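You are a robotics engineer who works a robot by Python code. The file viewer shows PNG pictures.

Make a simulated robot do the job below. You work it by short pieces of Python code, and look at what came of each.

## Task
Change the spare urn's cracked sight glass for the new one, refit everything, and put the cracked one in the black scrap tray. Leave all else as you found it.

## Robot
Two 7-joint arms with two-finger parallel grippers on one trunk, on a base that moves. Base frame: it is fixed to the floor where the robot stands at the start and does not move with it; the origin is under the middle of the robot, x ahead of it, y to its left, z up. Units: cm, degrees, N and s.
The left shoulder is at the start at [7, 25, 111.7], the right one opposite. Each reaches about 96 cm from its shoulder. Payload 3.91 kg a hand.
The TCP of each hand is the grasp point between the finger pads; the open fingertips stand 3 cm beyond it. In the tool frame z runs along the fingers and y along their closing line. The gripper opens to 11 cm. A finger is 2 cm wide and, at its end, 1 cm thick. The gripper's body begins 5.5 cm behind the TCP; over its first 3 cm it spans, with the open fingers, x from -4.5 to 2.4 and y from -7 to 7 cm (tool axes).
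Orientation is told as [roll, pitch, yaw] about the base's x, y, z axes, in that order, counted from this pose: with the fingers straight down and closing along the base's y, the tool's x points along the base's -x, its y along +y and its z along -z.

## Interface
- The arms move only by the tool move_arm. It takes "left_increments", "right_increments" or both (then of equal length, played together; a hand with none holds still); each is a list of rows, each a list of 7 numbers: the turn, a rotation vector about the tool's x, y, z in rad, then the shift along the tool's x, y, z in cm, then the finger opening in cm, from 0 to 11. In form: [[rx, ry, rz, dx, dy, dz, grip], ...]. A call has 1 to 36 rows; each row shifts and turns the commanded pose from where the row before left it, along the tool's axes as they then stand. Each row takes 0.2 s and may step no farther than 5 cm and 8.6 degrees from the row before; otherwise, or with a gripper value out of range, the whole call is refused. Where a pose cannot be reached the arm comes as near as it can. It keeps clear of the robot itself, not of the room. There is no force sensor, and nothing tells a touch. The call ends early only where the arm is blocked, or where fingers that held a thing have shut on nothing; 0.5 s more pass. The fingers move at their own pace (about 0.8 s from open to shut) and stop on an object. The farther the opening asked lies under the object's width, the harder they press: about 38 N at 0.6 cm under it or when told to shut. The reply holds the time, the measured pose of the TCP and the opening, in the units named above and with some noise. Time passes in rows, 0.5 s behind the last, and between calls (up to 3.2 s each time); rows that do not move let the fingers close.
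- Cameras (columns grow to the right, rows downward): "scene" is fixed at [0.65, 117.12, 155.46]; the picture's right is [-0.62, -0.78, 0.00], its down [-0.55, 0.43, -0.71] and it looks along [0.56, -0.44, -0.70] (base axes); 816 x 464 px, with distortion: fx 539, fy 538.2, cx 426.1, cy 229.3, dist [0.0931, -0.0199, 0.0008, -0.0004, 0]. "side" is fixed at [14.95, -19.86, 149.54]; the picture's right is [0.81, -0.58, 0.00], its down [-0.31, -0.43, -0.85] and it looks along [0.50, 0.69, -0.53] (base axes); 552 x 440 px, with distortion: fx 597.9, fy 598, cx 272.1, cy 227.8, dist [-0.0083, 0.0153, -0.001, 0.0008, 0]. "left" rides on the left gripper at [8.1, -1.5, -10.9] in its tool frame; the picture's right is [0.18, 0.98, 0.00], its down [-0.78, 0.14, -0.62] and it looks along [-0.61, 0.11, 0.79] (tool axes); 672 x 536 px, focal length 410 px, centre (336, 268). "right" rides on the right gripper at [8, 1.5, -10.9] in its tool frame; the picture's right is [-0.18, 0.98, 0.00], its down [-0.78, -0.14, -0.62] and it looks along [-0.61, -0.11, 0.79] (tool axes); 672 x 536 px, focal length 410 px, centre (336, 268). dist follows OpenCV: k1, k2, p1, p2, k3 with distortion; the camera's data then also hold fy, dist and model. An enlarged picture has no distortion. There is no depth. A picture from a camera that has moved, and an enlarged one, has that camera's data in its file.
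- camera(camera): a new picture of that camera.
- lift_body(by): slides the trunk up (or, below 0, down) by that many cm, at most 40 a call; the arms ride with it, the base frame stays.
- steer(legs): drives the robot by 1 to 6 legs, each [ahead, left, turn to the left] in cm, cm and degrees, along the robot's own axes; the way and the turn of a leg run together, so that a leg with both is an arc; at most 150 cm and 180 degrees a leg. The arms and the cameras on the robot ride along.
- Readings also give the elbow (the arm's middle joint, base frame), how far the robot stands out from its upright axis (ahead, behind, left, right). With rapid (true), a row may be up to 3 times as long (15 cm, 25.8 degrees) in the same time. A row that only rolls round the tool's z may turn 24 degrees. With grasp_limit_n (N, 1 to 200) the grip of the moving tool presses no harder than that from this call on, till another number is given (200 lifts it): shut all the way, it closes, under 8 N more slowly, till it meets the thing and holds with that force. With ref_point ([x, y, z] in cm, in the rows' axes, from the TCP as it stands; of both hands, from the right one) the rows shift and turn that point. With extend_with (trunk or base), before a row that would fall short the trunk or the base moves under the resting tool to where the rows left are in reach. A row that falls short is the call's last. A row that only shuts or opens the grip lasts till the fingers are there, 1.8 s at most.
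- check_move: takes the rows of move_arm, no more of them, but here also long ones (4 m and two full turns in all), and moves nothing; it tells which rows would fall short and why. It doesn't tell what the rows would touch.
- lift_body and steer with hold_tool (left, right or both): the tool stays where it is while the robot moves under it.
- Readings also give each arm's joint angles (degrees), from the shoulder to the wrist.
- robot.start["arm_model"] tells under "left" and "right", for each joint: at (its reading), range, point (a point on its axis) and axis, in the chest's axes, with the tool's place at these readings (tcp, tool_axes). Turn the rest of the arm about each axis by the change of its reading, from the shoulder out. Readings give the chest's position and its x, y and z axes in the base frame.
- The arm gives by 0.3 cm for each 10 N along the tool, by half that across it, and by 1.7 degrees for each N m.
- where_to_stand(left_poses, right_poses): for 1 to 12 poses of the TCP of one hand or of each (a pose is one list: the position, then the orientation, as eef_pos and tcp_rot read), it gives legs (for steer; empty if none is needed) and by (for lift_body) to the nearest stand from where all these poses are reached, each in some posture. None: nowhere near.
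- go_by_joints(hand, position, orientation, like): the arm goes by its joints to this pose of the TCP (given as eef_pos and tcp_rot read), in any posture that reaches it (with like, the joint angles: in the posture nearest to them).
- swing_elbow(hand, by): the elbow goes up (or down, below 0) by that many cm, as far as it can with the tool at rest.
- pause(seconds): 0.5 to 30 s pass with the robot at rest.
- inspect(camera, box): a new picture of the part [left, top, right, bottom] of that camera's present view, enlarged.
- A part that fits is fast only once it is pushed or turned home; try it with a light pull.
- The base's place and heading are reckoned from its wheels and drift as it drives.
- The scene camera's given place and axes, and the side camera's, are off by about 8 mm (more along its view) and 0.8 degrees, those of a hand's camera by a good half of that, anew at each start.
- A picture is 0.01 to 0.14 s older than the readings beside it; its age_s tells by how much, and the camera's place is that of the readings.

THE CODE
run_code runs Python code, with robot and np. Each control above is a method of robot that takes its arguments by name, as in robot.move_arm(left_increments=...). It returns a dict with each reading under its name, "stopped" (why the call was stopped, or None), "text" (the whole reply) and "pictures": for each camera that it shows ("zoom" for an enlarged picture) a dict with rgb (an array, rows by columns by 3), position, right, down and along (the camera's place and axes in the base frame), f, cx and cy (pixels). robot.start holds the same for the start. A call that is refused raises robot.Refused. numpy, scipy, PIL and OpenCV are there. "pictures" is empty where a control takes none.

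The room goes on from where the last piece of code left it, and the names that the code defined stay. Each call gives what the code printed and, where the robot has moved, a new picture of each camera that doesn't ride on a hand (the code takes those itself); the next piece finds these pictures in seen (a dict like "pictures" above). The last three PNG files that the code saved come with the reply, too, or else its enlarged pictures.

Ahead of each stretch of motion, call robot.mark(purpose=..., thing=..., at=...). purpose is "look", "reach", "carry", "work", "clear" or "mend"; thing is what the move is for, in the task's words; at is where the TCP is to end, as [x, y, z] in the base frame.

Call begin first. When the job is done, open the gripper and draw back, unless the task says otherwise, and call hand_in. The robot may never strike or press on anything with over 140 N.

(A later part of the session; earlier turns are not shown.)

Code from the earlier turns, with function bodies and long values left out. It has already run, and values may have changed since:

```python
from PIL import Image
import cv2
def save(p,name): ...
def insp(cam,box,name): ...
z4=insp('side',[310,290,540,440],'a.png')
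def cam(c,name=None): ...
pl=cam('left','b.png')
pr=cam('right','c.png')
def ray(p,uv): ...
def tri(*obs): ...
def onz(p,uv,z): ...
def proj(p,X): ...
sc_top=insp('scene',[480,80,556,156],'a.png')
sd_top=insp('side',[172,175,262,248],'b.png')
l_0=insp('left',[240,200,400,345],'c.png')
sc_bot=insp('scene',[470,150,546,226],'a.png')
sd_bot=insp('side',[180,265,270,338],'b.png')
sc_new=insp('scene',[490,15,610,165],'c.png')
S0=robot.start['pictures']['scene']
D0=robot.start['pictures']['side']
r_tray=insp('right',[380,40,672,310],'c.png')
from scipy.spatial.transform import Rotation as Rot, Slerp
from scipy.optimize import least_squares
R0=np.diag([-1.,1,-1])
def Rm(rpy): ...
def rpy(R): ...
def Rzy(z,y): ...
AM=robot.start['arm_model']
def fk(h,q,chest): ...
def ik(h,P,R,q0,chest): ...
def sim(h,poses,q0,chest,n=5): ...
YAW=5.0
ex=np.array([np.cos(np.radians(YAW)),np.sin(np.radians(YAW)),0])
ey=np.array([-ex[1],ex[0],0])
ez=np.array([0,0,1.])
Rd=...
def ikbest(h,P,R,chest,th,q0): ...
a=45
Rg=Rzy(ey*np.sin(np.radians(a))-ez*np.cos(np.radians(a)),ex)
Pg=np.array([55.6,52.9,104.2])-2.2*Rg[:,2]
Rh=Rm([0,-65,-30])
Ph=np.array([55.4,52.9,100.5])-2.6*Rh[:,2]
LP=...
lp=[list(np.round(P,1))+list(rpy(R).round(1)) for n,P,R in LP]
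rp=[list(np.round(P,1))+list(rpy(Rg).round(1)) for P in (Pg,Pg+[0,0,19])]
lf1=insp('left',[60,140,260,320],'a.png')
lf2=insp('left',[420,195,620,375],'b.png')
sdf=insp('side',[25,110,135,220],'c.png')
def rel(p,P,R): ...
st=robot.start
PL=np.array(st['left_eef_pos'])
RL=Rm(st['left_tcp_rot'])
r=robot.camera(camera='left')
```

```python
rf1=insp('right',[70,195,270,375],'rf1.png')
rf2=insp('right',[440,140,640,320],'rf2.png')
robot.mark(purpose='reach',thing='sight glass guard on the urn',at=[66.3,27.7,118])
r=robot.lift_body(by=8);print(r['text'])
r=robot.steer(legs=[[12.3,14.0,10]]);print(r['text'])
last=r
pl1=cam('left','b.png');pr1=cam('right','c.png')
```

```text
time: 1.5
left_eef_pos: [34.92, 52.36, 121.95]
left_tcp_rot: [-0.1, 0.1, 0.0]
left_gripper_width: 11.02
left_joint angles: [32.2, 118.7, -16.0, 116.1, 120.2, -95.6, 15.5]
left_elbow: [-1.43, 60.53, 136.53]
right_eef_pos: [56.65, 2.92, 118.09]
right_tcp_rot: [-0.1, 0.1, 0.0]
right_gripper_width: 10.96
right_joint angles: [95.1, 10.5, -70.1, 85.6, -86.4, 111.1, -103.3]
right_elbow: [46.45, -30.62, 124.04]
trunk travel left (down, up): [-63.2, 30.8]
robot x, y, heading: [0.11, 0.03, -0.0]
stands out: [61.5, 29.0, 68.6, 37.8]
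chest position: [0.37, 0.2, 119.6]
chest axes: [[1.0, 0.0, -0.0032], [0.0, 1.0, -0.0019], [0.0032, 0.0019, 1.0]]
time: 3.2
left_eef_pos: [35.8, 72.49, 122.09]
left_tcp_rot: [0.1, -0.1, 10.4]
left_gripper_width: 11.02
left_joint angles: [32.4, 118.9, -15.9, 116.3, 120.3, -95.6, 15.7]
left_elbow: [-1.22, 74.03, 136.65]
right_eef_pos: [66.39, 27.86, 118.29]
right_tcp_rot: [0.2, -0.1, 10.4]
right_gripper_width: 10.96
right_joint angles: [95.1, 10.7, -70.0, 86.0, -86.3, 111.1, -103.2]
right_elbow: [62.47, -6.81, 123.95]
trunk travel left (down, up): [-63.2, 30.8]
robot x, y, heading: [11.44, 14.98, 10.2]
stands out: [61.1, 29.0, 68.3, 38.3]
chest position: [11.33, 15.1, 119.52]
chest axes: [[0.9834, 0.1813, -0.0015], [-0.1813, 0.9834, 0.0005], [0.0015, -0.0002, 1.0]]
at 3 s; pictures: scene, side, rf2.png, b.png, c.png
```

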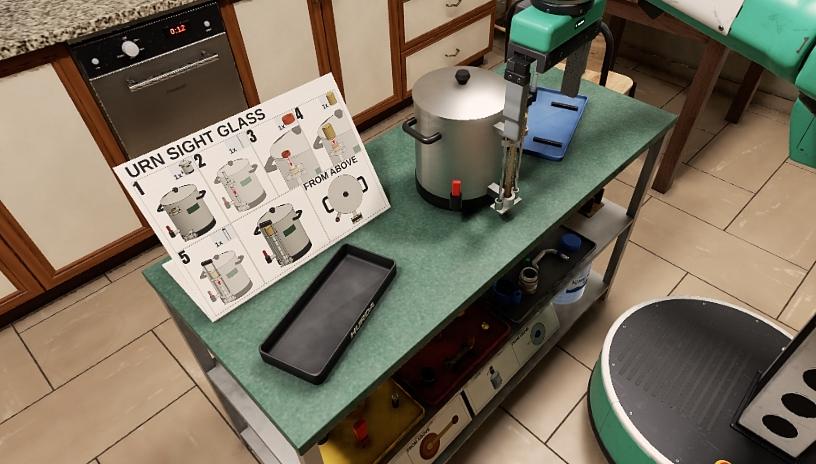

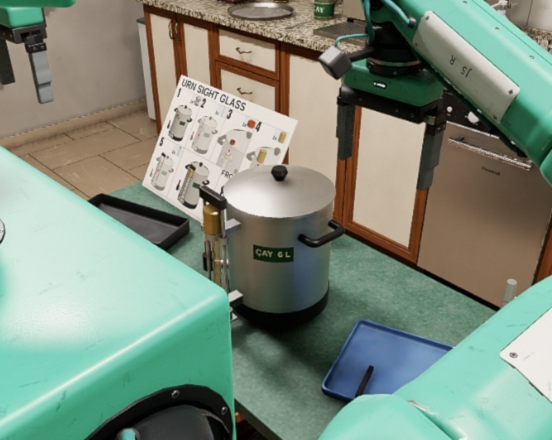

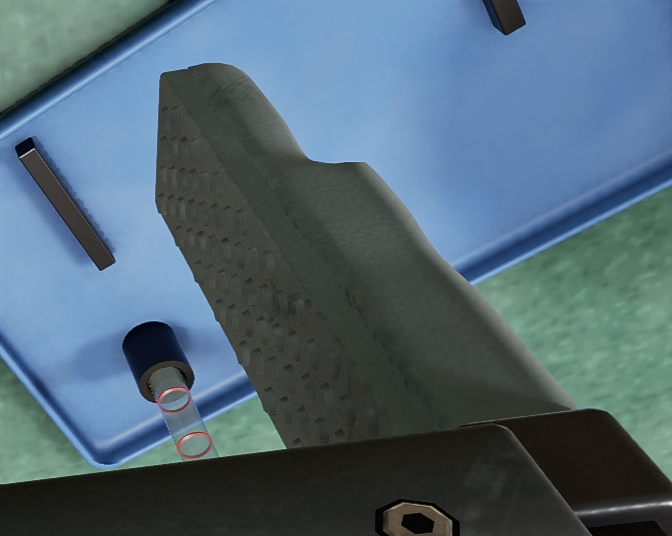

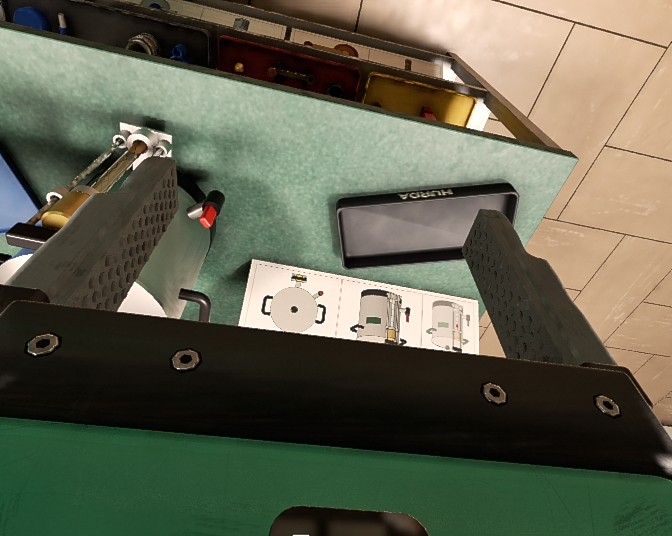

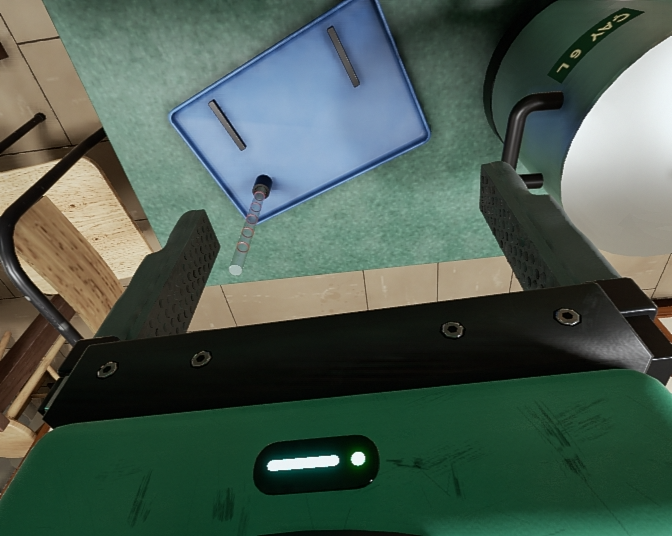

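```python
l1a=insp('left',[0,105,190,265],'a.png')
r1a=insp('right',[160,0,450,290],'b.png')
sd1=insp('side',[320,80,460,200],'c.png')
for p in (pl1,l1a,pr1,r1a): print(p['position'],p['along'],p['right'])
```

```text
[ 28.07  69.61 133.25] [ 0.5744  0.2203 -0.7883] [-0.3541  0.9352  0.0033]
[ 28.07  69.61 133.25] [ 0.5744  0.2203 -0.7883] [-0.3541  0.9352  0.0033]
[ 58.12  27.75 129.08] [ 0.6139  0.0033 -0.7894] [-0.0033  1.      0.0017]
[ 58.12  27.75 129.08] [ 0.6139  0.0033 -0.7894] [-0.0033  1.      0.0017]
at 3 s; pictures: a.png, b.png, c.png
```

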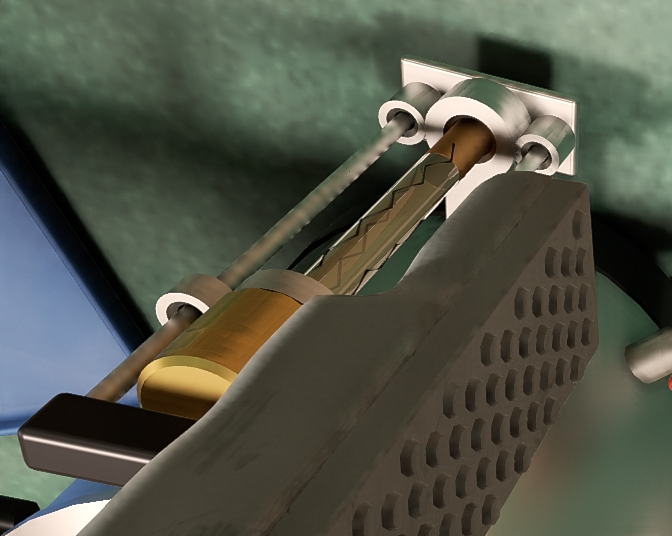

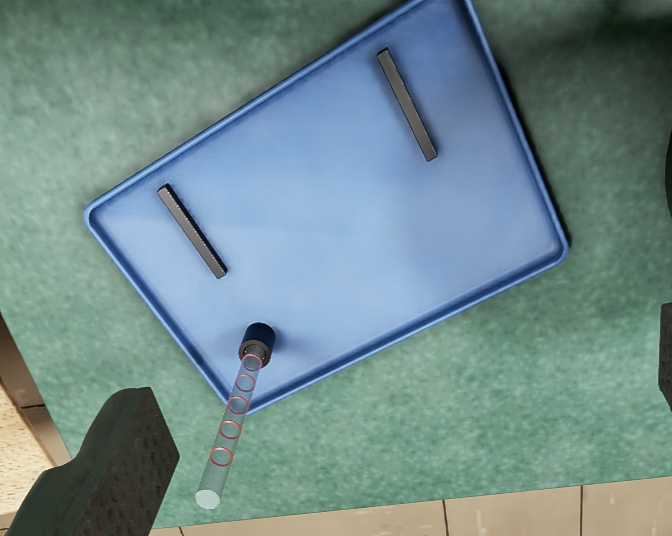

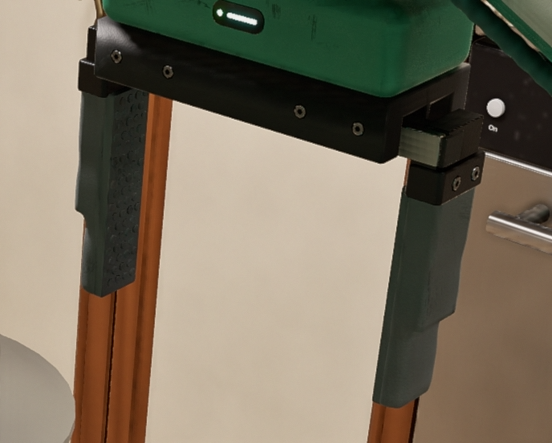

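```python
sc1=insp('scene',[480,55,610,150],'a.png')
sd1b=insp('side',[0,20,110,115],'b.png')
l1b=insp('left',[320,150,590,290],'c.png')
```

```text
at 3 s; pictures: a.png, b.png, c.png
```

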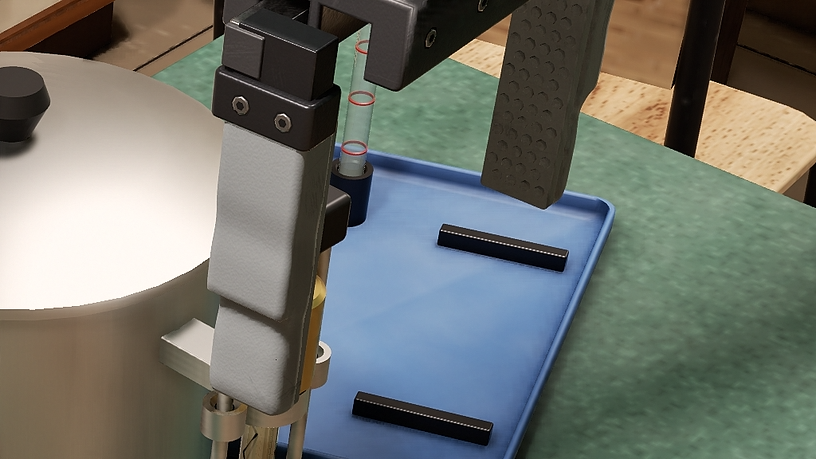

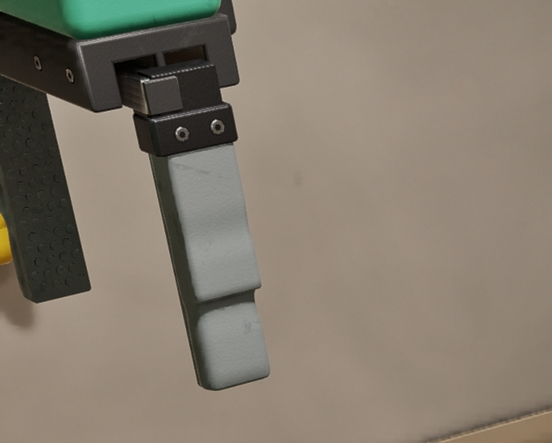

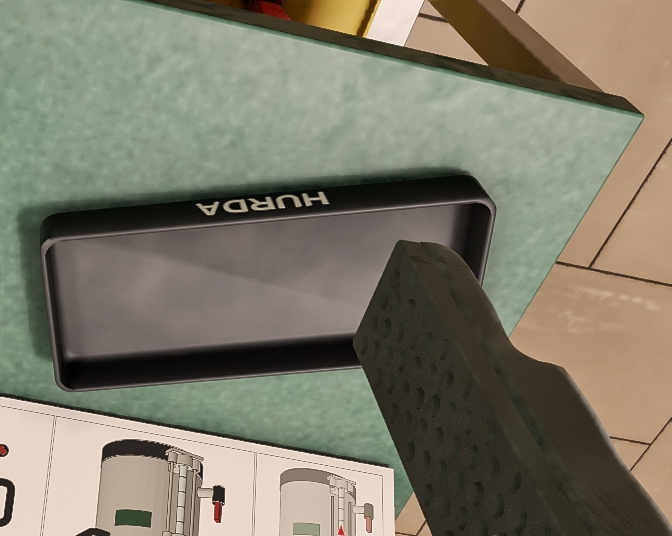

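View /workdir/runs/start0/rf1.png

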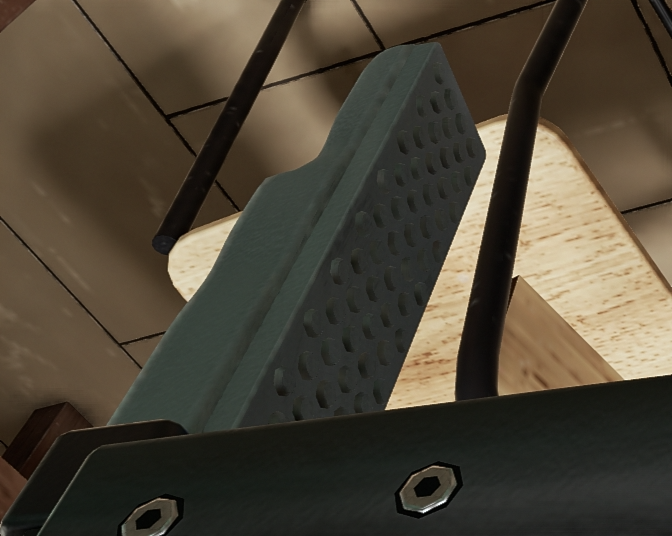

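```python
for i in range(2):
    r=robot.camera(camera='right');p=r['pictures']['right'];print(p['position'],p['along'],p['age_s'],[k for k in r if k!='pictures'])
def Rc(p):
    M=np.c_[p['right'],p['down'],p['along']];u,s,vt=np.linalg.svd(M);return u@vt
MNT={}
for h,pa,pb,t in (('left',pl,pl1,[8.07,-1.48,-10.92]),('right',pr,pr1,[8.04,1.48,-10.92])):
    Ra=Rm(st[h+'_tcp_rot']).T@Rc(pa);Rb=Rm(last[h+'_tcp_rot']).T@Rc(pb)
    print(h,Ra.T.round(4),Rb.T.round(4))
    print(Rm(st[h+'_tcp_rot']).T@(pa['position']-st[h+'_eef_pos']),Rm(last[h+'_tcp_rot']).T@(pb['position']-last[h+'_eef_pos']))
    MNT[h]=(np.array(t),Ra)
def fkr(h,r):
    A=np.array(r['chest axes']).T
    p,R,_=fk(h,r[h+'_joint angles'],np.zeros(3));return A@p+r['chest position'],A@R
for h in ('left','right'):
    for r in (st,last): 
        p,R=fkr(h,r);print(h,p.round(2),rpy(R).round(2),r[h+'_eef_pos'])
print(robot.check_move(right_increments=[[0,0,0,0,0,0,11]]))
```

```text
[ 58.12  27.75 129.08] [ 0.6139  0.0033 -0.7894] 0.04 ['stopped', 'text', 'taken']
[ 58.12  27.75 129.08] [ 0.6139  0.0033 -0.7894] 0.04 ['stopped', 'text', 'taken']
left [[ 1.790e-01  9.839e-01 -2.000e-04]
 [-7.748e-01  1.408e-01 -6.163e-01]
 [-6.063e-01  1.105e-01  7.875e-01]] [[ 0.1795  0.9838 -0.0019]
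 [-0.777   0.1406 -0.6136]
 [-0.6034  0.1116  0.7896]]
[  8.06930852  -1.46929403 -11.05338568] [  8.10341237  -1.41776808 -11.17665163]
right [[-0.1778  0.9841 -0.0015]
 [-0.7749 -0.141  -0.6161]
 [-0.6065 -0.1083  0.7877]] [[-0.1773  0.9842  0.0021]
 [-0.7778 -0.1388 -0.613 ]
 [-0.603  -0.1103  0.7901]]
[  8.0694307    1.41057942 -11.12841201] [  8.13514866   1.42240578 -10.79931563]
left [ 34.48  52.12 114.13] [ 0.06 -0.08  0.05] [34.74, 52.37, 113.94]
left [ 35.43  72.25 122.37] [ 0.25 -0.25 10.47] [35.8, 72.49, 122.09]
right [ 56.26   2.67 110.25] [ 0.08 -0.04  0.07] [56.64, 2.97, 110.07]
right [ 65.88  27.54 118.35] [ 0.19 -0.22 10.5 ] [66.39, 27.86, 118.29]
{'stopped': None, 'text': 'every row is in reach', 'every row is in reach': '', 'pictures': {}}
at 3 s; pictures: scene, side
```

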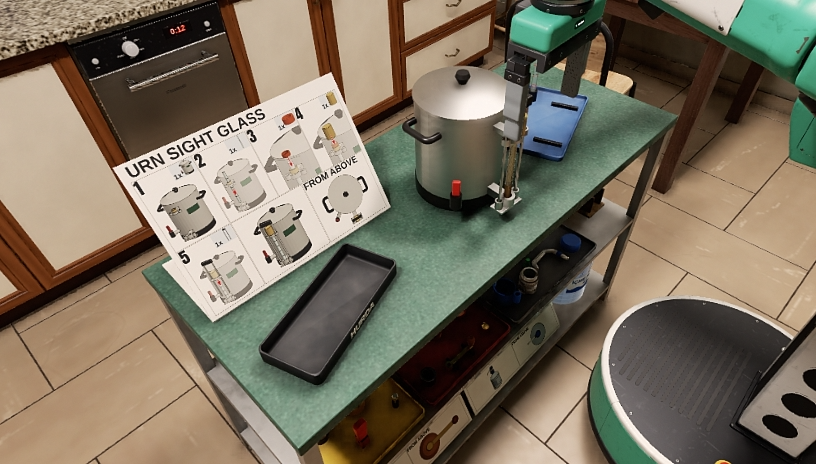

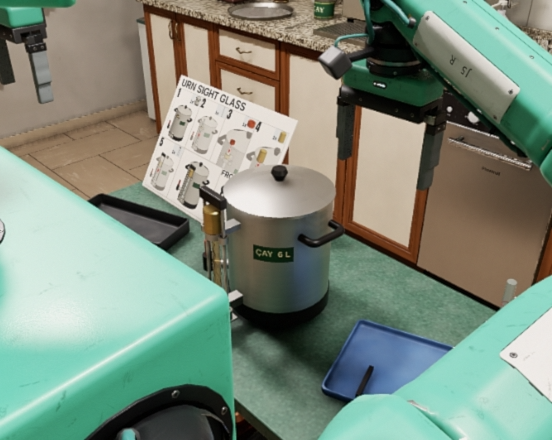

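```python
MNT['left']=(np.array([8.08,-1.46,-10.94]),MNT['left'][1]);MNT['right']=(np.array([8.04,1.46,-10.94]),MNT['right'][1])
def toolpose(h,p):
    t,Rm_=MNT[h];R=Rc(p)@Rm_.T;return p['position']-R@t,R
SN={}   # snapshots: name -> hand, P, R, grip, epoch
def snap(name,h,p,g,epoch=1,P2=None):
    P,R=toolpose(h,p)
    if P2 is not None: P=(P+np.array(P2))/2
    SN[name]=dict(h=h,P=P,R=R,g=g,e=epoch)
snap('L0','left',pl,11.0,0,st['left_eef_pos']);snap('R0','right',pr,11.0,0,st['right_eef_pos']);snap('L1','left',pl1,11.0);snap('R1','right',pr1,11.0)
OBS=[]
def ob(view,p,sig=1.5,**pts):
    for k,uv in pts.items():
        o,d=ray(p,uv);d=Rc(p).T@d
        OBS.append((view,k,d[:2]/d[2],p['f']/sig))
# tool points are named T_<snapshot>_<name>
ob('scene',sc_bot,sock=(407,270),rll=(355,303),rlr=(451,237),pFL=(368,383),pFR=(493,295))
ob('side',sd_bot,sock=(240,229),rll=(190,186),rlr=(290,269),pFL=(138,254),pFR=(266,364))
ob('L0',l_0,sock=(320,148),rll=(392,153),rlr=(247,143),pFL=(419,85),pFR=(231,68),rul=(392,485),rur=(203,471))
ob('L1',l1a,sock=(468,137),rll=(537,156),rlr=(403,122),pFL=(577,103),pFR=(402,60),rur=(186,316))
ob('scene',sc_top,rul=(339,353),rur=(447,291),hold=(497,62),rAn=(767,166),rAf=(610,134),rBn=(673,383),rBf=(504,345))
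ob('side',sd_top,rur=(315,370))
ob('scene',sc_top,3,cap=(413,207),hc=(415,125),hl=(350,160),hr=(481,90));ob('side',sd_top,3,cap=(245,202),hc=(250,108),hl=(186,70),hr=(315,147))
ob('side',z4,hold=(429,235),rAn=(380,389),rAf=(399,311),rBn=(115,295),rBf=(147,227))
ob('R0',r_tray,hold=(297,453),rAn=(204,299),rAf=(257,376),rBn=(489,118),rBf=(529,218))
ob('R1',r1a,1,hold=(255,354),rAn=(162,189),rAf=(222,276),rBn=(383,53),rBf=(432,159),ntop=(208,499))
ob('scene',sc_new,ntop=(385,32))
sd_nt=insp('side',[465,250,552,325],'a.png')
ob('side',seen['side'],0.7,ntop=(512.5,282))
ob('L0',lf1,2,T_L0_pm=(382,57),T_L0_mm=(393,203));ob('L0',lf2,2,T_L0_pp=(218,39),T_L0_mp=(162,165))
ob('R0',rf1,2,T_R0_pm=(439,41),T_R0_mm=(487,156));ob('R0',rf2,2,T_R0_pp=(160,72),T_R0_mp=(155,206))
ob('L0',pl,1,T_L0_s1=(43,344),T_L0_s2=(186,359.5),T_L0_s3=(494.5,393),T_L0_s4=(607.5,406))
ob('R0',pr,1,T_R0_s1=(106.5,369.5),T_R0_s2=(201,358.5),T_R0_s3=(452.5,329.5),T_R0_s4=(567.5,316.5))
ob('side',sd1,T_R1_s4=(116,57),T_R1_s3=(168,71),T_R1_s2=(299,112),T_R1_s1=(358,129),T_R1_pp=(101,297),T_R1_mp=(134,283),T_R1_pm=(373,402))
ob('side',sdf,2,T_L0_pp=(178,288),T_L0_mp=(232,274),T_L0_s1=(186,145),T_L0_s2=(162,121),T_L0_s3=(109,67),T_L0_s4=(87,47))
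ob('side',sd1b,2,T_L1_pp=(34,303),T_L1_mp=(91,290),T_L1_s1=(70,75),T_L1_s2=(38,63))
ob('scene',sc1,2,T_L1_pm=(546,210),T_L1_mm=(480,183),T_L1_s4=(431,38))
ob('scene',sc_new,2,T_L0_pm=(763,279),T_L0_mm=(728,263),T_L0_s4=(710,184),T_L0_s3=(738,168))
def expm(v): return Rot.from_rotvec(v).as_matrix()
def tpt(n,g,G):
    w,e,zt,xs,y1,y2,zs=G
    if n[0]=='s': return np.array([xs,[-y1,-y2,y2,y1][int(n[1])-1],zs])
    return np.array([w*(1 if n[0]=='p' else -1),(g/2+e)*(1 if n[1]=='p' else -1),zt])
G0=np.array([1,0.03,3,2.4,5.5,3.2,-6.5]);GS=np.array([.04,.05,.04,.3,1,1,1])
W={};CAL={}
def BA(verbose=True):
    cams=['scene','side','left','right'];sn=list(SN);names=sorted({k for v,k,_,_ in OBS if not k.startswith('T_')})
    def unpack(x):
        C={c:x[6*i:6*i+6] for i,c in enumerate(cams)};od=x[24:27];G=x[27:34]
        T={};V={}
        for i,s in enumerate(sn):
            d=x[34+6*i:40+6*i];S=SN[s];P=S['P']+d[:3];R=expm(d[3:])@S['R']
            if S['e']==0: Rz=expm([0,0,od[2]]);P=Rz@P+[od[0],od[1],0];R=Rz@R
            T[s]=(P,R);t,M=MNT[S['h']];c=C[S['h']];V[s]=(P+R@(t+M@c[:3]),R@M@expm(c[3:]))
        for c,p in (('scene',S0),('side',D0)): V[c]=(p['position']+RF[c]@C[c][:3],RF[c]@expm(C[c][3:]))
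        X=dict(zip(names,x[34+6*len(sn):].reshape(-1,3)))
        return C,od,G,T,V,X
    def res(x):
        C,od,G,T,V,X=unpack(x);r=[]
        for v,k,uv,w in OBS:
            if k.startswith('T_'):
                _,s,n=k.split('_');Y=T[s][0]+T[s][1]@tpt(n,SN[s]['g'],G)
            else: Y=X[k]
            d=V[v][1].T@(Y-V[v][0]);r.append((d[:2]/d[2]-uv)*w)
        for c in cams:
            s=1 if c in('scene','side') else .6
            r.append(C[c]/(s*np.array([.7,.7,1.2,.012,.012,.012])))
        r.append(od/[.4,.4,.006]);r.append((G-G0)/GS)
        r.append((x[34:34+6*len(sn)].reshape(-1,6)/[.08,.08,.08,.0012,.0012,.0012]).ravel())
        return np.concatenate(r)
    x=np.r_[np.zeros(27),G0,np.zeros(6*len(sn)),np.zeros(3*len(names))]
    C,od,G,T,V,X=unpack(x)
    for i,n in enumerate(names):
        A=np.zeros((3,3));b=np.zeros(3)
        for v,k,uv,w in OBS:
            if k==n: d=V[v][1]@np.r_[uv,1];d/=np.linalg.norm(d);M=np.eye(3)-np.outer(d,d);A+=M;b+=M@V[v][0]
        x[34+6*len(sn)+3*i:][:3]=np.linalg.lstsq(A,b,rcond=None)[0]
    s=least_squares(res,x,loss='soft_l1',f_scale=2,x_scale='jac')
    C,od,G,T,V,X=unpack(s.x);W.update(X);CAL.update(C=C,od=od,G=G,T=T,V=V)
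    sd=np.sqrt(np.diag(np.linalg.pinv(s.jac.T@s.jac)))
    if verbose:
        rr=s.fun[:2*len(OBS)].reshape(-1,2);print('rms',np.sqrt((rr**2).mean()).round(2),[(OBS[i][0],OBS[i][1],rr[i].round(1).tolist()) for i in range(len(OBS)) if abs(rr[i]).max()>2])
        for i,c in enumerate(cams): print(c,C[c][:3].round(2),np.degrees(C[c][3:]).round(2),sd[6*i:6*i+3].round(2),np.degrees(sd[6*i+3:6*i+6]).round(2))
        print('od',od.round(3),'G',G.round(2))
        for i,n in enumerate(sn): print(n,s.x[34+6*i:37+6*i].round(2),np.degrees(s.x[37+6*i:40+6*i]).round(2))
        for i,n in enumerate(names): print(n,X[n].round(2),sd[34+6*len(sn)+3*i:][:3].round(2))
RF={'scene':Rc(S0),'side':Rc(D0)}
np.set_printoptions(suppress=True)
BA()
```

```text
rms 0.4 []
scene [-0.02 -0.12 -1.07] [-0.97 -0.63  0.1 ] [0.18 0.18 0.3 ] [0.12 0.12 0.15]
side [0.39 0.12 0.73] [-0.12 -0.33  0.01] [0.23 0.23 0.18] [0.16 0.15 0.11]
left [0.26 0.11 0.59] [-0.06 -0.14  0.23] [0.02 0.05 0.06] [0.17 0.08 0.08]
right [-0.09  0.37 -0.91] [ 0.27 -0.49 -0.41] [0.02 0.06 0.07] [0.18 0.1  0.09]
od [-0.046 -0.12   0.001] G [ 0.99  0.09  3.    2.32  4.62  2.53 -6.42]
L0 [ 0.02  0.01 -0.03] [0.04 0.01 0.02]
R0 [-0.02 -0.02 -0.04] [-0.02  0.02  0.01]
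L1 [ 0.02 -0.02 -0.01] [-0.01  0.01 -0.01]
R1 [-0.02  0.03  0.08] [-0.02 -0.02 -0.  ]
cap [ 55.7   53.72 101.3 ] [0.11 0.11 0.11]
hc [ 56.03  53.75 103.98] [0.1  0.11 0.11]
hl [ 55.77  56.59 104.  ] [0.1  0.11 0.11]
hold [83.97 16.99 79.12] [0.18 0.12 0.2 ]
hr [ 56.22  50.87 104.01] [0.1  0.11 0.11]
ntop [84.09 16.99 96.54] [0.16 0.12 0.18]
pFL [54.1  56.83 79.74] [0.13 0.09 0.13]
pFR [54.63 50.36 79.73] [0.13 0.09 0.13]
rAf [78.8  14.85 77.12] [0.17 0.12 0.19]
rAn [72.72 11.58 77.2 ] [0.16 0.12 0.18]
rBf [70.72 29.8  77.13] [0.15 0.1  0.16]
rBn [64.63 26.55 77.24] [0.14 0.1  0.15]
rll [55.66 56.2  81.95] [0.13 0.09 0.13]
rlr [56.1  51.27 81.9 ] [0.13 0.09 0.13]
rul [55.72 56.18 97.13] [0.11 0.08 0.11]
rur [56.08 51.26 97.12] [0.09 0.08 0.1 ]
sock [55.84 53.67 81.93] [0.13 0.09 0.13]
at 3 s; pictures: a.png
```

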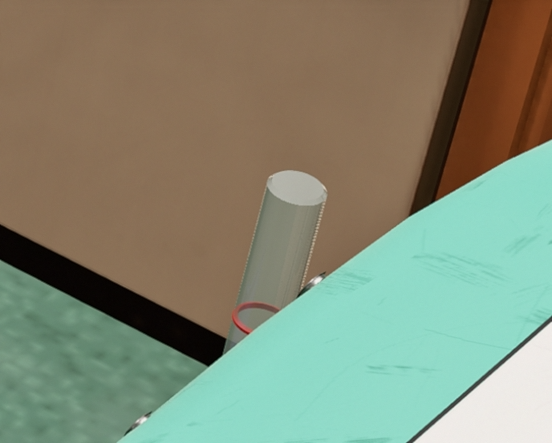

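```python
def fix(p,c,T=None):
    d=CAL['C'][c];q=dict(p)
    if T is None: R=Rc(p);pos=p['position']
    else: t,M=MNT[c];R=T[1]@M;pos=T[0]+T[1]@t
    q['position']=pos+R@d[:3];R=R@expm(d[3:]);q['right'],q['down'],q['along']=R.T;return q
def circ(c,r,R=np.eye(3),n=48):
    a=np.linspace(0,2*np.pi,n+1);return np.array(c)+r*(np.outer(np.cos(a),R[:,0])+np.outer(np.sin(a),R[:,1]))
def boxl(c,R,h):
    L=[]
    for i in range(3):
        j,k=(i+1)%3,(i+2)%3
        for a in(-1,1):
            for b in(-1,1): m=np.array(c)+a*h[j]*R[:,j]+b*h[k]*R[:,k];L.append(np.array([m-h[i]*R[:,i],m+h[i]*R[:,i]]))
    return L
def over(p,lines,name,col=(0,255,255)):
    im=np.ascontiguousarray(np.asarray(p['rgb']).astype(np.uint8)).copy()
    for L in lines:
        uv=np.array([proj(p,X) for X in L]);cv2.polylines(im,[np.round(uv*16).astype(np.int32)],False,col,1,cv2.LINE_AA,4)
    Image.fromarray(im).save(name)
YAW=4.7;ex=np.array([np.cos(np.radians(YAW)),np.sin(np.radians(YAW)),0]);ey=np.array([-ex[1],ex[0],0]);RU=np.c_[ex,ey,ez]
AX=np.array([55.88,53.72,0])
Ls=boxl([55.97,53.73,103.05],RU,[.7,3.2,1.0])+[circ(AX+[0,0,101.0],1.75),circ(AX+[0,0,97.2],1.75)]
over(fix(sc_top,'scene'),Ls,'a.png');over(fix(sd_top,'side'),Ls,'b.png');over(fix(l1a,'left'),Ls,'c.png')
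CMD={h:[*CAL['T'][s],11.0] for h,s in(('left','L1'),('right','R1'))}
def plan(h,wps,v=4.0,w=7.5,blend=3.0,n=None,ease=True):
    "wps: (P,R,g[,v]); rounded corners, eased ends"
    P0,Rr,g0=CMD[h];Ps=[np.array(P0)];Rs=[Rr];gs=[g0];ts=[0]
    for wp in wps:
        P,R,g=wp[:3];vv=wp[3] if len(wp)>3 else v
        P=Ps[-1] if P is None else np.array(P,float);R=Rs[-1] if R is None else R;g=gs[-1] if g is None else g
        ts.append(ts[-1]+max(np.linalg.norm(P-Ps[-1])/vv,np.degrees(Rot.from_matrix(R@Rs[-1].T).magnitude())/w,1e-3));Ps.append(P);Rs.append(R);gs.append(g)
    T=ts[-1];k=blend if ease else 0.01;k=min(k,max(T,0.01))
    N=int(np.ceil(T+k-1e-6));N=max(N,n or 1);sl=Slerp(ts,Rot.from_matrix(Rs));Ps=np.array(Ps);out=[]
    for i in range(1,N+1):
        t=i/N*(T+k);tt=np.clip(np.linspace(t-k,t,15),0,T)
        out.append((np.array([np.interp(tt,ts,Ps[:,j]).mean() for j in range(3)]),sl(tt).mean().as_matrix(),float(np.interp(tt,ts,gs).mean())))
    return out
def rows_of(h,path):
    P,R,g=CMD[h];rows=[]
    for P1,R1,g1 in path:
        rows.append([*Rot.from_matrix(R.T@R1).as_rotvec(),*(R.T@(P1-P)),min(11,max(0,round(g1,2)))]);P,R=P1,R1
    return np.array(rows).tolist()
LOG=[]
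def go(left=None,right=None,check=False,kw={},**o):
    global last
    paths={h:plan(h,w_,**o) for h,w_ in(('left',left),('right',right)) if w_}
    return play(paths,check,kw)
def play(paths,check=False,kw={}):
    global last
    N=max(map(len,paths.values()));paths={h:p+[p[-1]]*(N-len(p)) for h,p in paths.items()}
    a={h+'_increments':rows_of(h,p) for h,p in paths.items()}
    if check: print(N,robot.check_move(**a)['text']);return
    r=robot.move_arm(**a,**kw);last=r
    print('rows',N,'t',r['time'],'stopped',r['stopped'],'chest z',r['chest position'][2])
    if r['stopped']: print(r['text'])
    for h,p in paths.items():
        CMD[h]=list(p[-1]);m=np.array(r[h+'_eef_pos']);LOG.append((h,p[-1],m,r[h+'_tcp_rot']))
        print(h,'cmd',p[-1][0].round(2),'meas-cmd',(m-p[-1][0]).round(2),'drot',np.degrees(Rot.from_matrix(Rm(r[h+'_tcp_rot'])@p[-1][1].T).as_rotvec()).round(2),'grip',r[h+'_gripper_width'],'q',r[h+'_joint angles'])
    return r
a=45;Rg=Rzy(ey*np.sin(np.radians(a))-ez*np.cos(np.radians(a)),ex)
Pg=np.array([55.97,53.73,102.45])+0.85*ey-3*Rg[:,2]
Ppre=Pg-3*Rg[:,2]+[0,0,1.5]
PLw=np.array([38,54,118.]);RLw=Rm([0,-8,YAW])
print(Pg,Ppre)
go(left=[(PLw,RLw,11,2)],right=[(Ppre,Rg,4.5)],check=True)
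```

```text
[ 56.07417009  52.46295461 104.57132034] [ 56.24798792  50.34876745 108.19264069]
17 every row is in reach
at 3 s; pictures: scene, side, a.png, b.png, c.png
```

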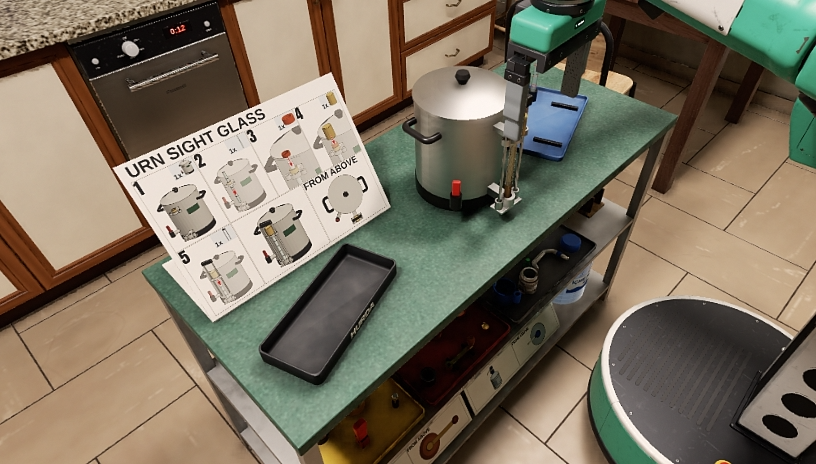

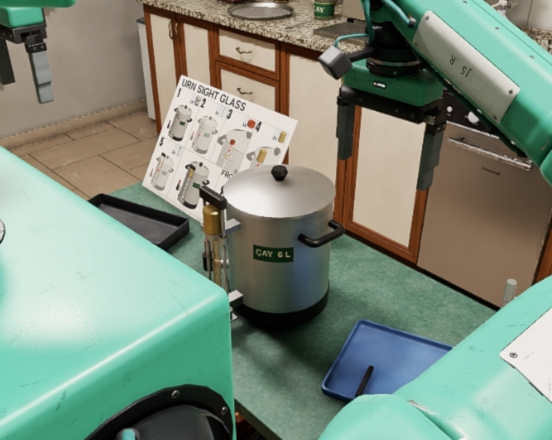

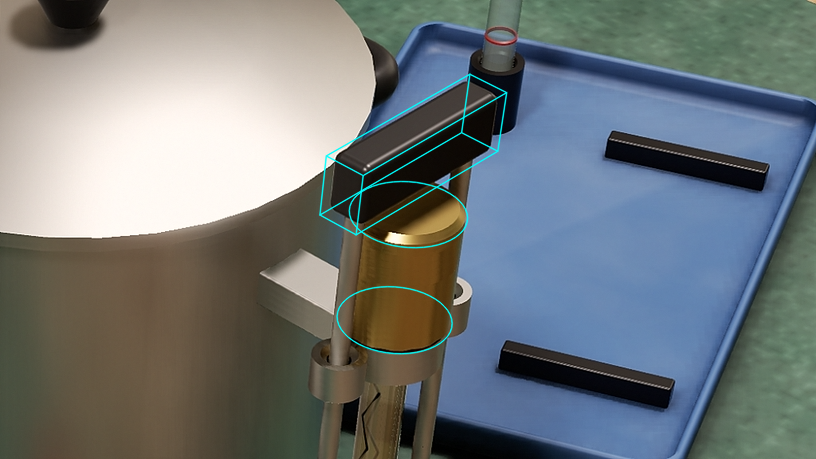

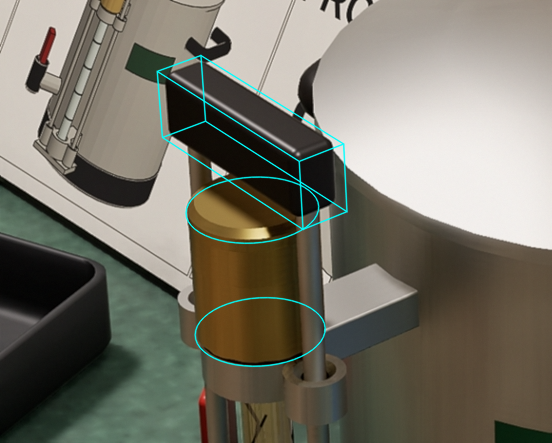

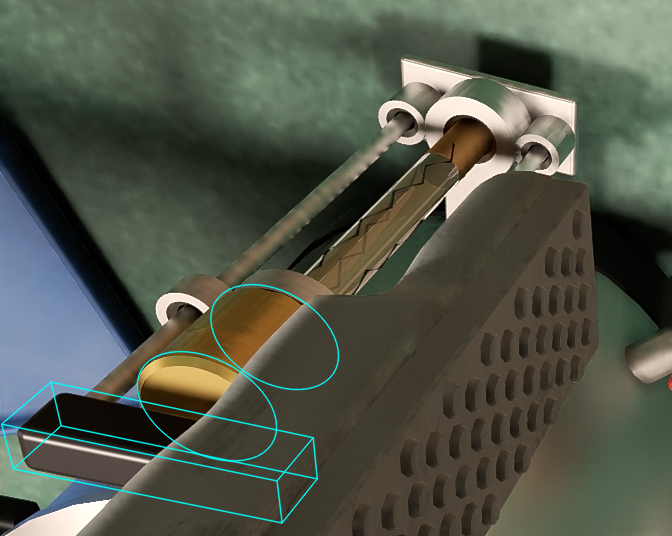

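```python
robot.mark(purpose='reach',thing='sight glass guard',at=Pg.round(1).tolist())
go(left=[(PLw,RLw,11,2)],right=[(Ppre,Rg,4.5)])
pl2=cam('left');pr2=cam('right')
def zoom(c,X,half,name,p=None):
    "enlarged picture round world point X, half = cm"
    if p is None: p=cam(c) if c in('left','right') else (S0 if c=='scene' else D0)
    q=fix(p,c);u,v=proj(q,X);s=half*q['f']/((np.array(X)-q['position'])@q['along']);H,W_=p['rgb'].shape[:2]
    return insp(c,[int(max(0,u-s)),int(max(0,v-s)),int(min(W_,u+s)),int(min(H,v+s))],name)
l2a=zoom('left',AX+[0,0,101],6,'a.png');l2b=zoom('left',AX+[0,0,82],5,'b.png');r2a=zoom('right',AX+[0,0,101],7,'c.png')
print(toolpose('left',pl2)[0],toolpose('right',pr2)[0])
```

```text
rows 17 t 7.6 stopped None chest z 119.71
left cmd [ 38.  54. 118.] meas-cmd [ 0.15  0.34 -0.07] drot [-0.29 -0.12  0.06] grip 11.02 q [14.8, 121.6, 9.4, 139.7, 123.7, -75.9, 40.8]
right cmd [ 56.25  50.35 108.19] meas-cmd [-0.01  0.26  0.21] drot [ 0.02 -0.21 -0.01] grip 4.56 q [82.5, 0.2, -78.7, 91.2, -102.1, 56.5, 6.0]
[ 38.1032476   54.20504026 118.05161945] [ 56.24081812  50.60426521 108.1877038 ]
at 8 s; pictures: scene, side, a.png, b.png, c.png
```

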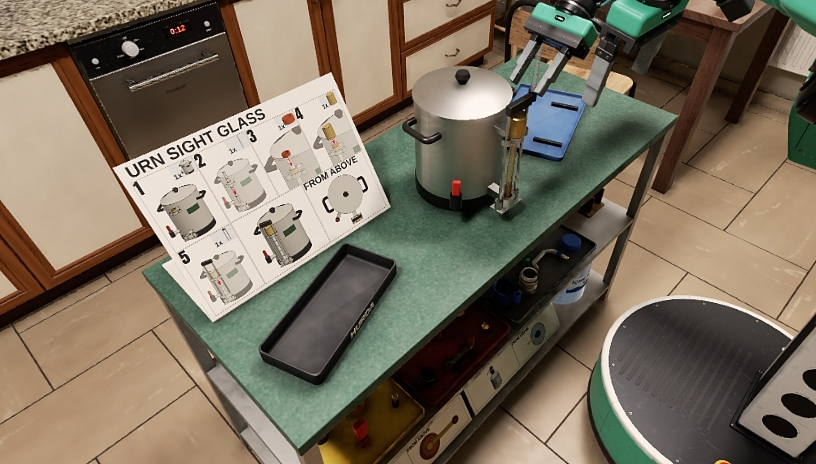

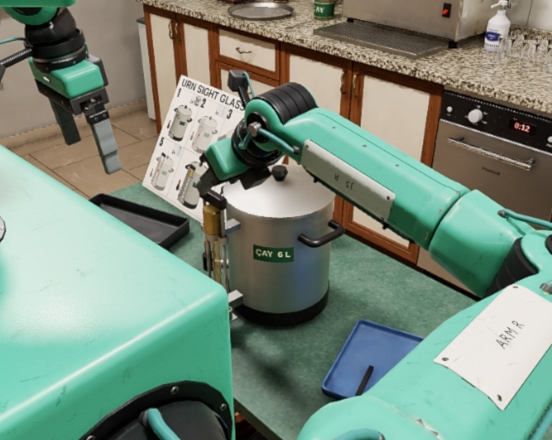

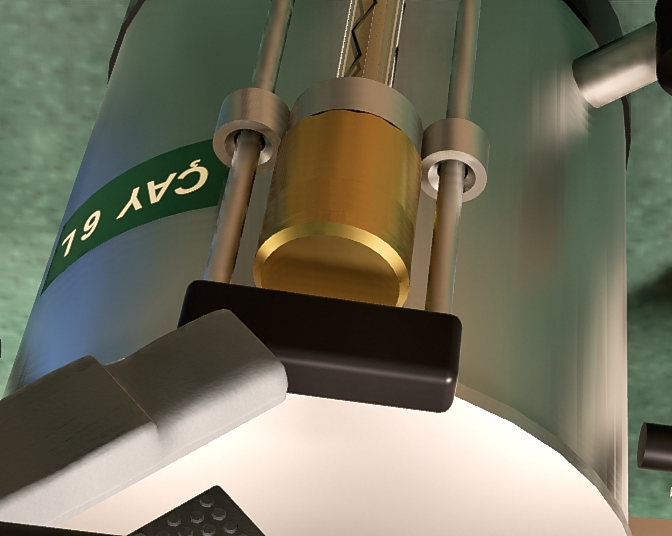

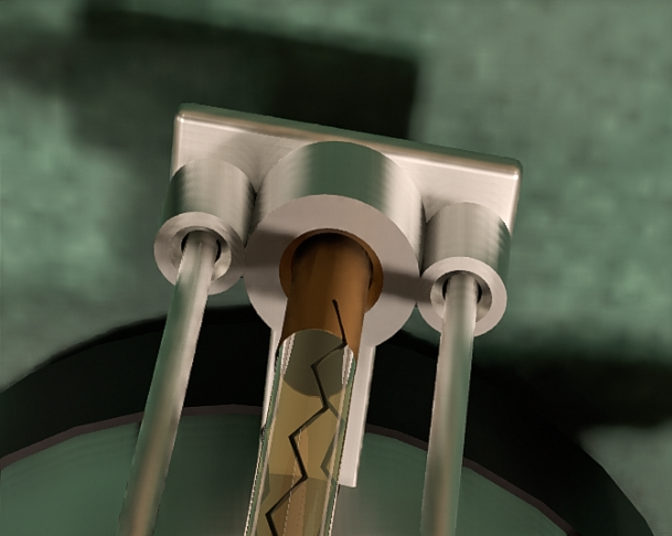

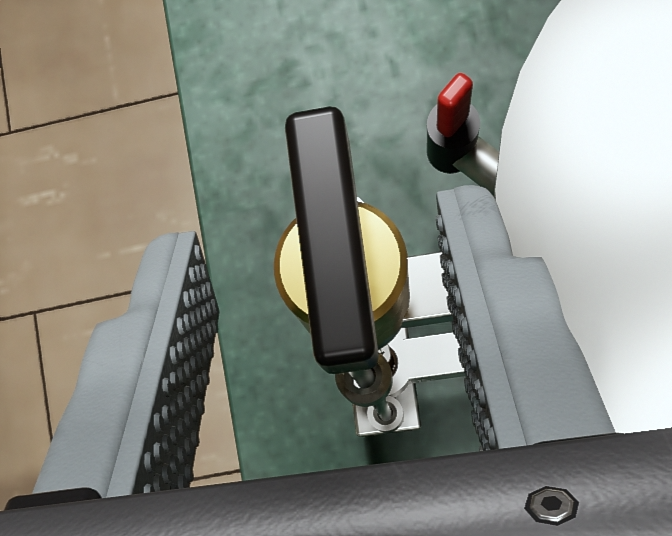

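```python
snap('L2','left',pl2,11.0,1,last['left_eef_pos']);snap('R2','right',pr2,4.55,1,last['right_eef_pos'])
ob('L2',l2a,rul=(454,177),rur=(247,145),cap=(331,277));ob('L2',l2b,2,sock=(331,273),rll=(462,297),rlr=(200,253),pFL=(521,170),pFR=(177,112))
ob('R2',r2a,2,cap=(341,264),hc=(330,233),rur=(364,377),rlr=(385,413),pFR=(360,435),T_R2_pm=(196,232),T_R2_pp=(437,191))
ob('L2',l2a,2,T_R2_mp=(218,485))
BA()
Ls=boxl(W['hc']-[0,0,.9],RU,[.6,3.0,.9])+[circ(W['cap']-[0,0,.3],1.7)]
over(fix(r2a,'right',CAL['T']['R2']),Ls,'a.png');over(fix(l2a,'left',CAL['T']['L2']),Ls,'b.png')
```

```text
rms 0.45 []
scene [ 0.01 -0.08 -1.1 ] [-0.91 -0.7   0.15] [0.17 0.17 0.28] [0.1  0.09 0.13]
side [0.36 0.17 0.72] [-0.05 -0.28 -0.05] [0.21 0.19 0.17] [0.13 0.13 0.09]
left [0.26 0.08 0.58] [-0.17 -0.13  0.23] [0.02 0.04 0.06] [0.12 0.08 0.08]
right [-0.1   0.34 -0.93] [ 0.12 -0.47 -0.39] [0.02 0.04 0.06] [0.12 0.09 0.08]
od [ 0.005 -0.123  0.001] G [ 0.99  0.1   3.    2.34  4.62  2.53 -6.42]
L0 [ 0.03  0.01 -0.02] [0.03 0.01 0.02]
R0 [-0.02 -0.02 -0.04] [-0.02  0.02  0.01]
L1 [ 0.05 -0.02  0.  ] [-0.03  0.   -0.  ]
R1 [0.01 0.02 0.13] [-0.01 -0.02 -0.  ]
L2 [-0.02  0.04 -0.05] [ 0.04  0.01 -0.  ]
R2 [-0.04 -0.04  0.01] [-0.02 -0.    0.01]
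cap [ 55.89  53.73 101.25] [0.08 0.06 0.09]
hc [ 56.02  53.76 104.05] [0.07 0.07 0.09]
hl [ 55.83  56.6  104.04] [0.09 0.1  0.1 ]
hold [84.1  17.   79.18] [0.14 0.11 0.18]
hr [ 56.28  50.88 104.05] [0.09 0.1  0.1 ]
ntop [84.19 16.99 96.62] [0.15 0.1  0.16]
pFL [54.19 56.85 79.76] [0.09 0.07 0.12]
pFR [54.74 50.37 79.76] [0.08 0.06 0.11]
rAf [78.93 14.86 77.18] [0.13 0.11 0.18]
rAn [72.84 11.6  77.24] [0.12 0.1  0.17]
rBf [70.85 29.82 77.18] [0.11 0.09 0.14]
rBn [64.75 26.57 77.28] [0.1  0.08 0.14]
rll [55.77 56.21 81.98] [0.08 0.06 0.11]
rlr [56.2  51.29 81.94] [0.08 0.06 0.11]
rul [55.79 56.22 97.19] [0.08 0.06 0.1 ]
rur [56.17 51.27 97.16] [0.06 0.05 0.08]
sock [55.94 53.7  81.96] [0.08 0.06 0.11]
at 8 s; pictures: a.png, b.png
```

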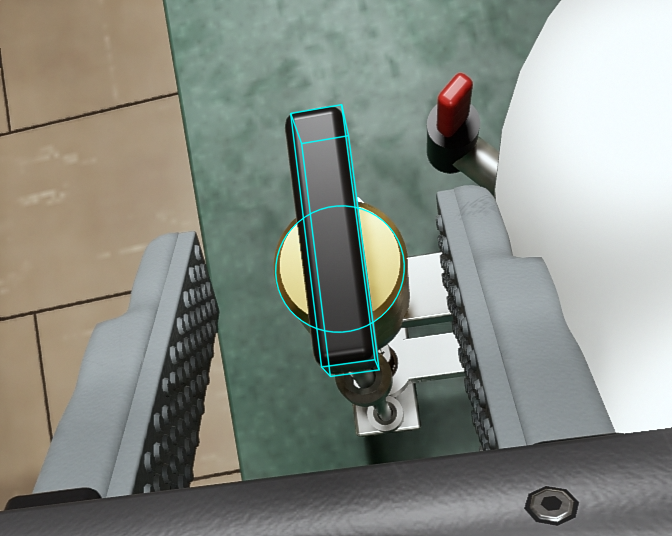

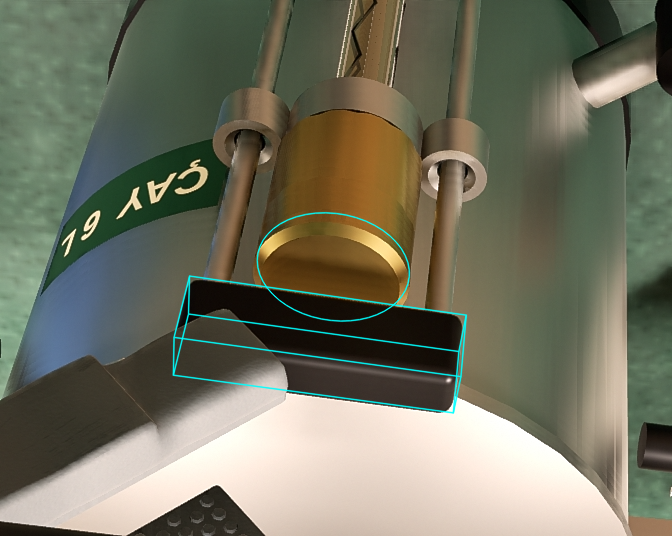

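```python
for h,s in(('left','L2'),('right','R2')): CMD[h][:2]=CAL['T'][s]
AX=np.array([55.96,53.74,0])
Pg=np.array([55.98,53.75,102.45])+0.85*ey-3*Rg[:,2]
p=plan('right',[(Pg,Rg,3.0)],v=1.5,blend=2)
p+=[(Pg,Rg,0.0)]
play({'right':p},kw=dict(grasp_limit_n=35))
l3=zoom('left',AX+[0,0,101],6,'a.png');r3=zoom('right',AX+[0,0,102],6,'b.png');s3=zoom('scene',AX+[0,0,101],7,'c.png')
print(toolpose('right',r3)[0]-Pg)
```

```text
rows 6 t 9.4 stopped None chest z 119.71
right cmd [ 56.08  52.48 104.57] meas-cmd [ 0.09 -0.   -0.16] drot [-0.21  0.05  0.27] grip 1.31 q [79.8, -2.2, -81.0, 87.8, -104.3, 54.0, 4.9]
[0.02978115 0.0212473  0.02004859]
at 9 s; pictures: scene, side, a.png, b.png, c.png
```

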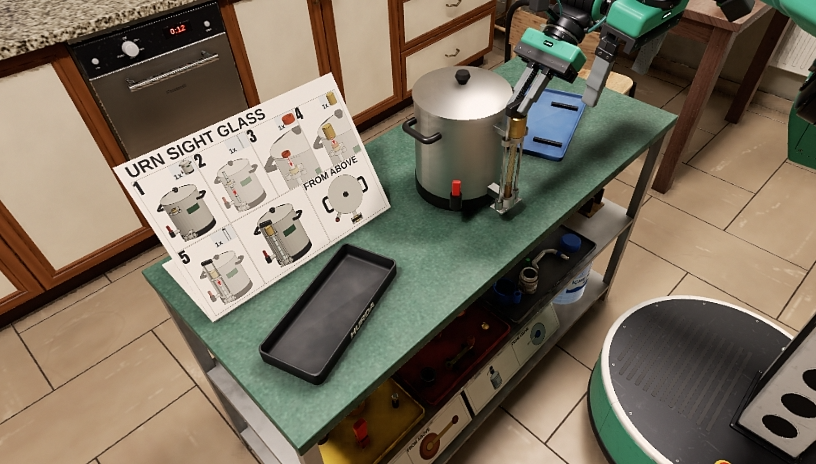

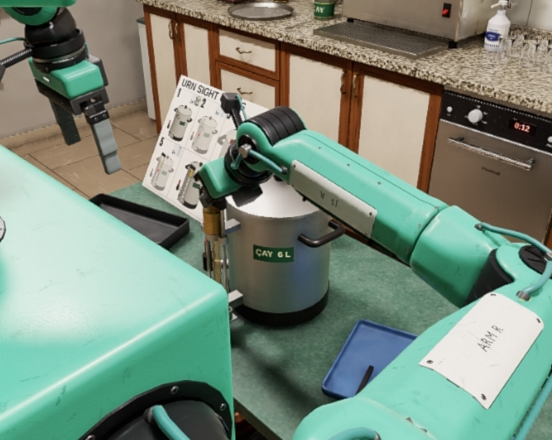

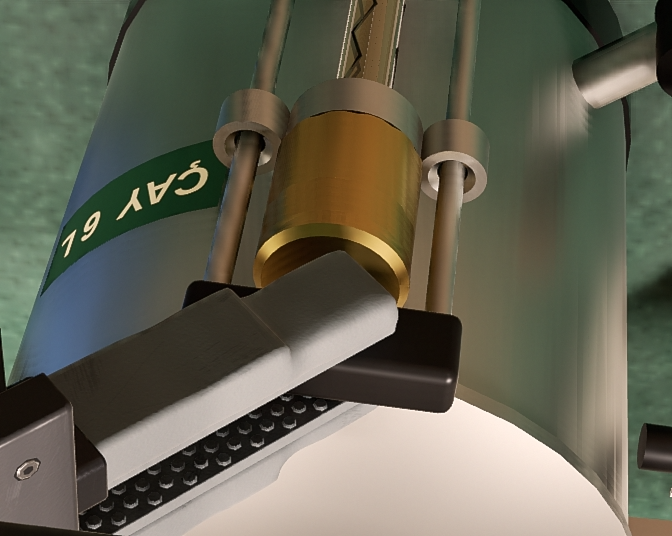

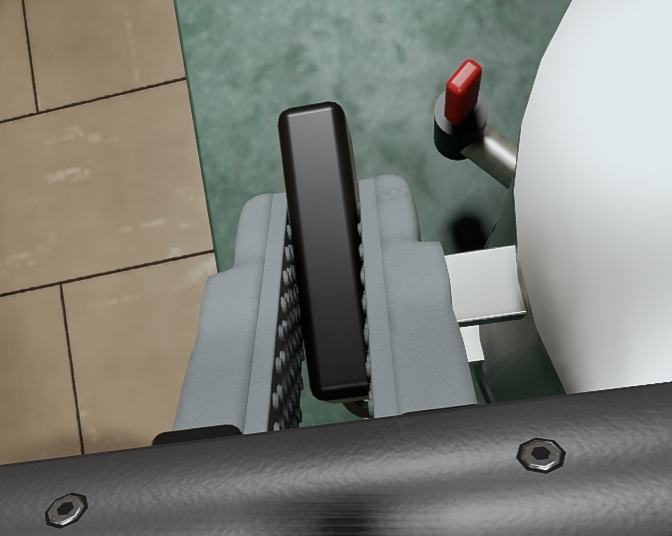

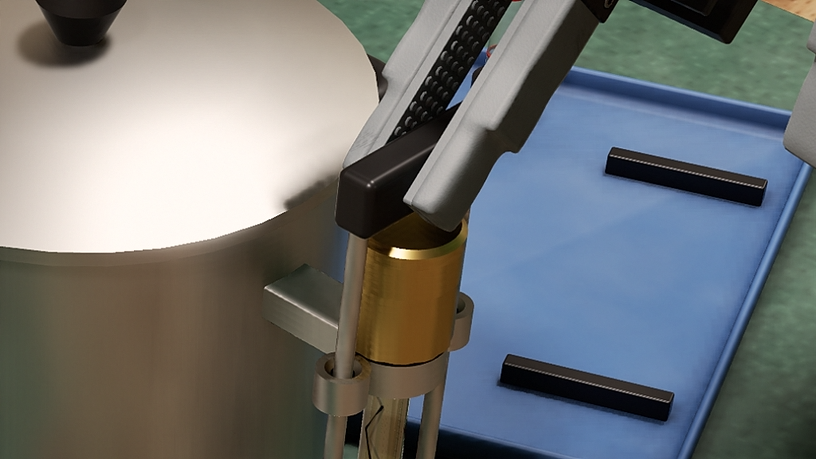

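```python
robot.mark(purpose='work',thing='sight glass guard',at=(Pg+[0,0,19]).round(1).tolist())
go(right=[(Pg+[0,0,3.2],Rg,0)],v=0.8,blend=2)
l4=zoom('left',AX+[0,0,102],6,'a.png');l4b=zoom('left',AX+[0,0,82],5,'b.png');s4=insp('scene',[470,150,546,226],'c.png')
print(toolpose('right',cam('right'))[0]-CMD['right'][0])
```

```text
rows 6 t 10.9 stopped None chest z 119.71
right cmd [ 56.08  52.48 107.77] meas-cmd [-0.01 -0.02 -0.06] drot [-0.21  0.05  0.17] grip 1.31 q [82.2, -2.4, -79.0, 88.0, -102.2, 56.2, 5.3]
[ 0.12507446 -0.04022809 -0.10362535]
at 11 s; pictures: scene, side, a.png, b.png, c.png
```

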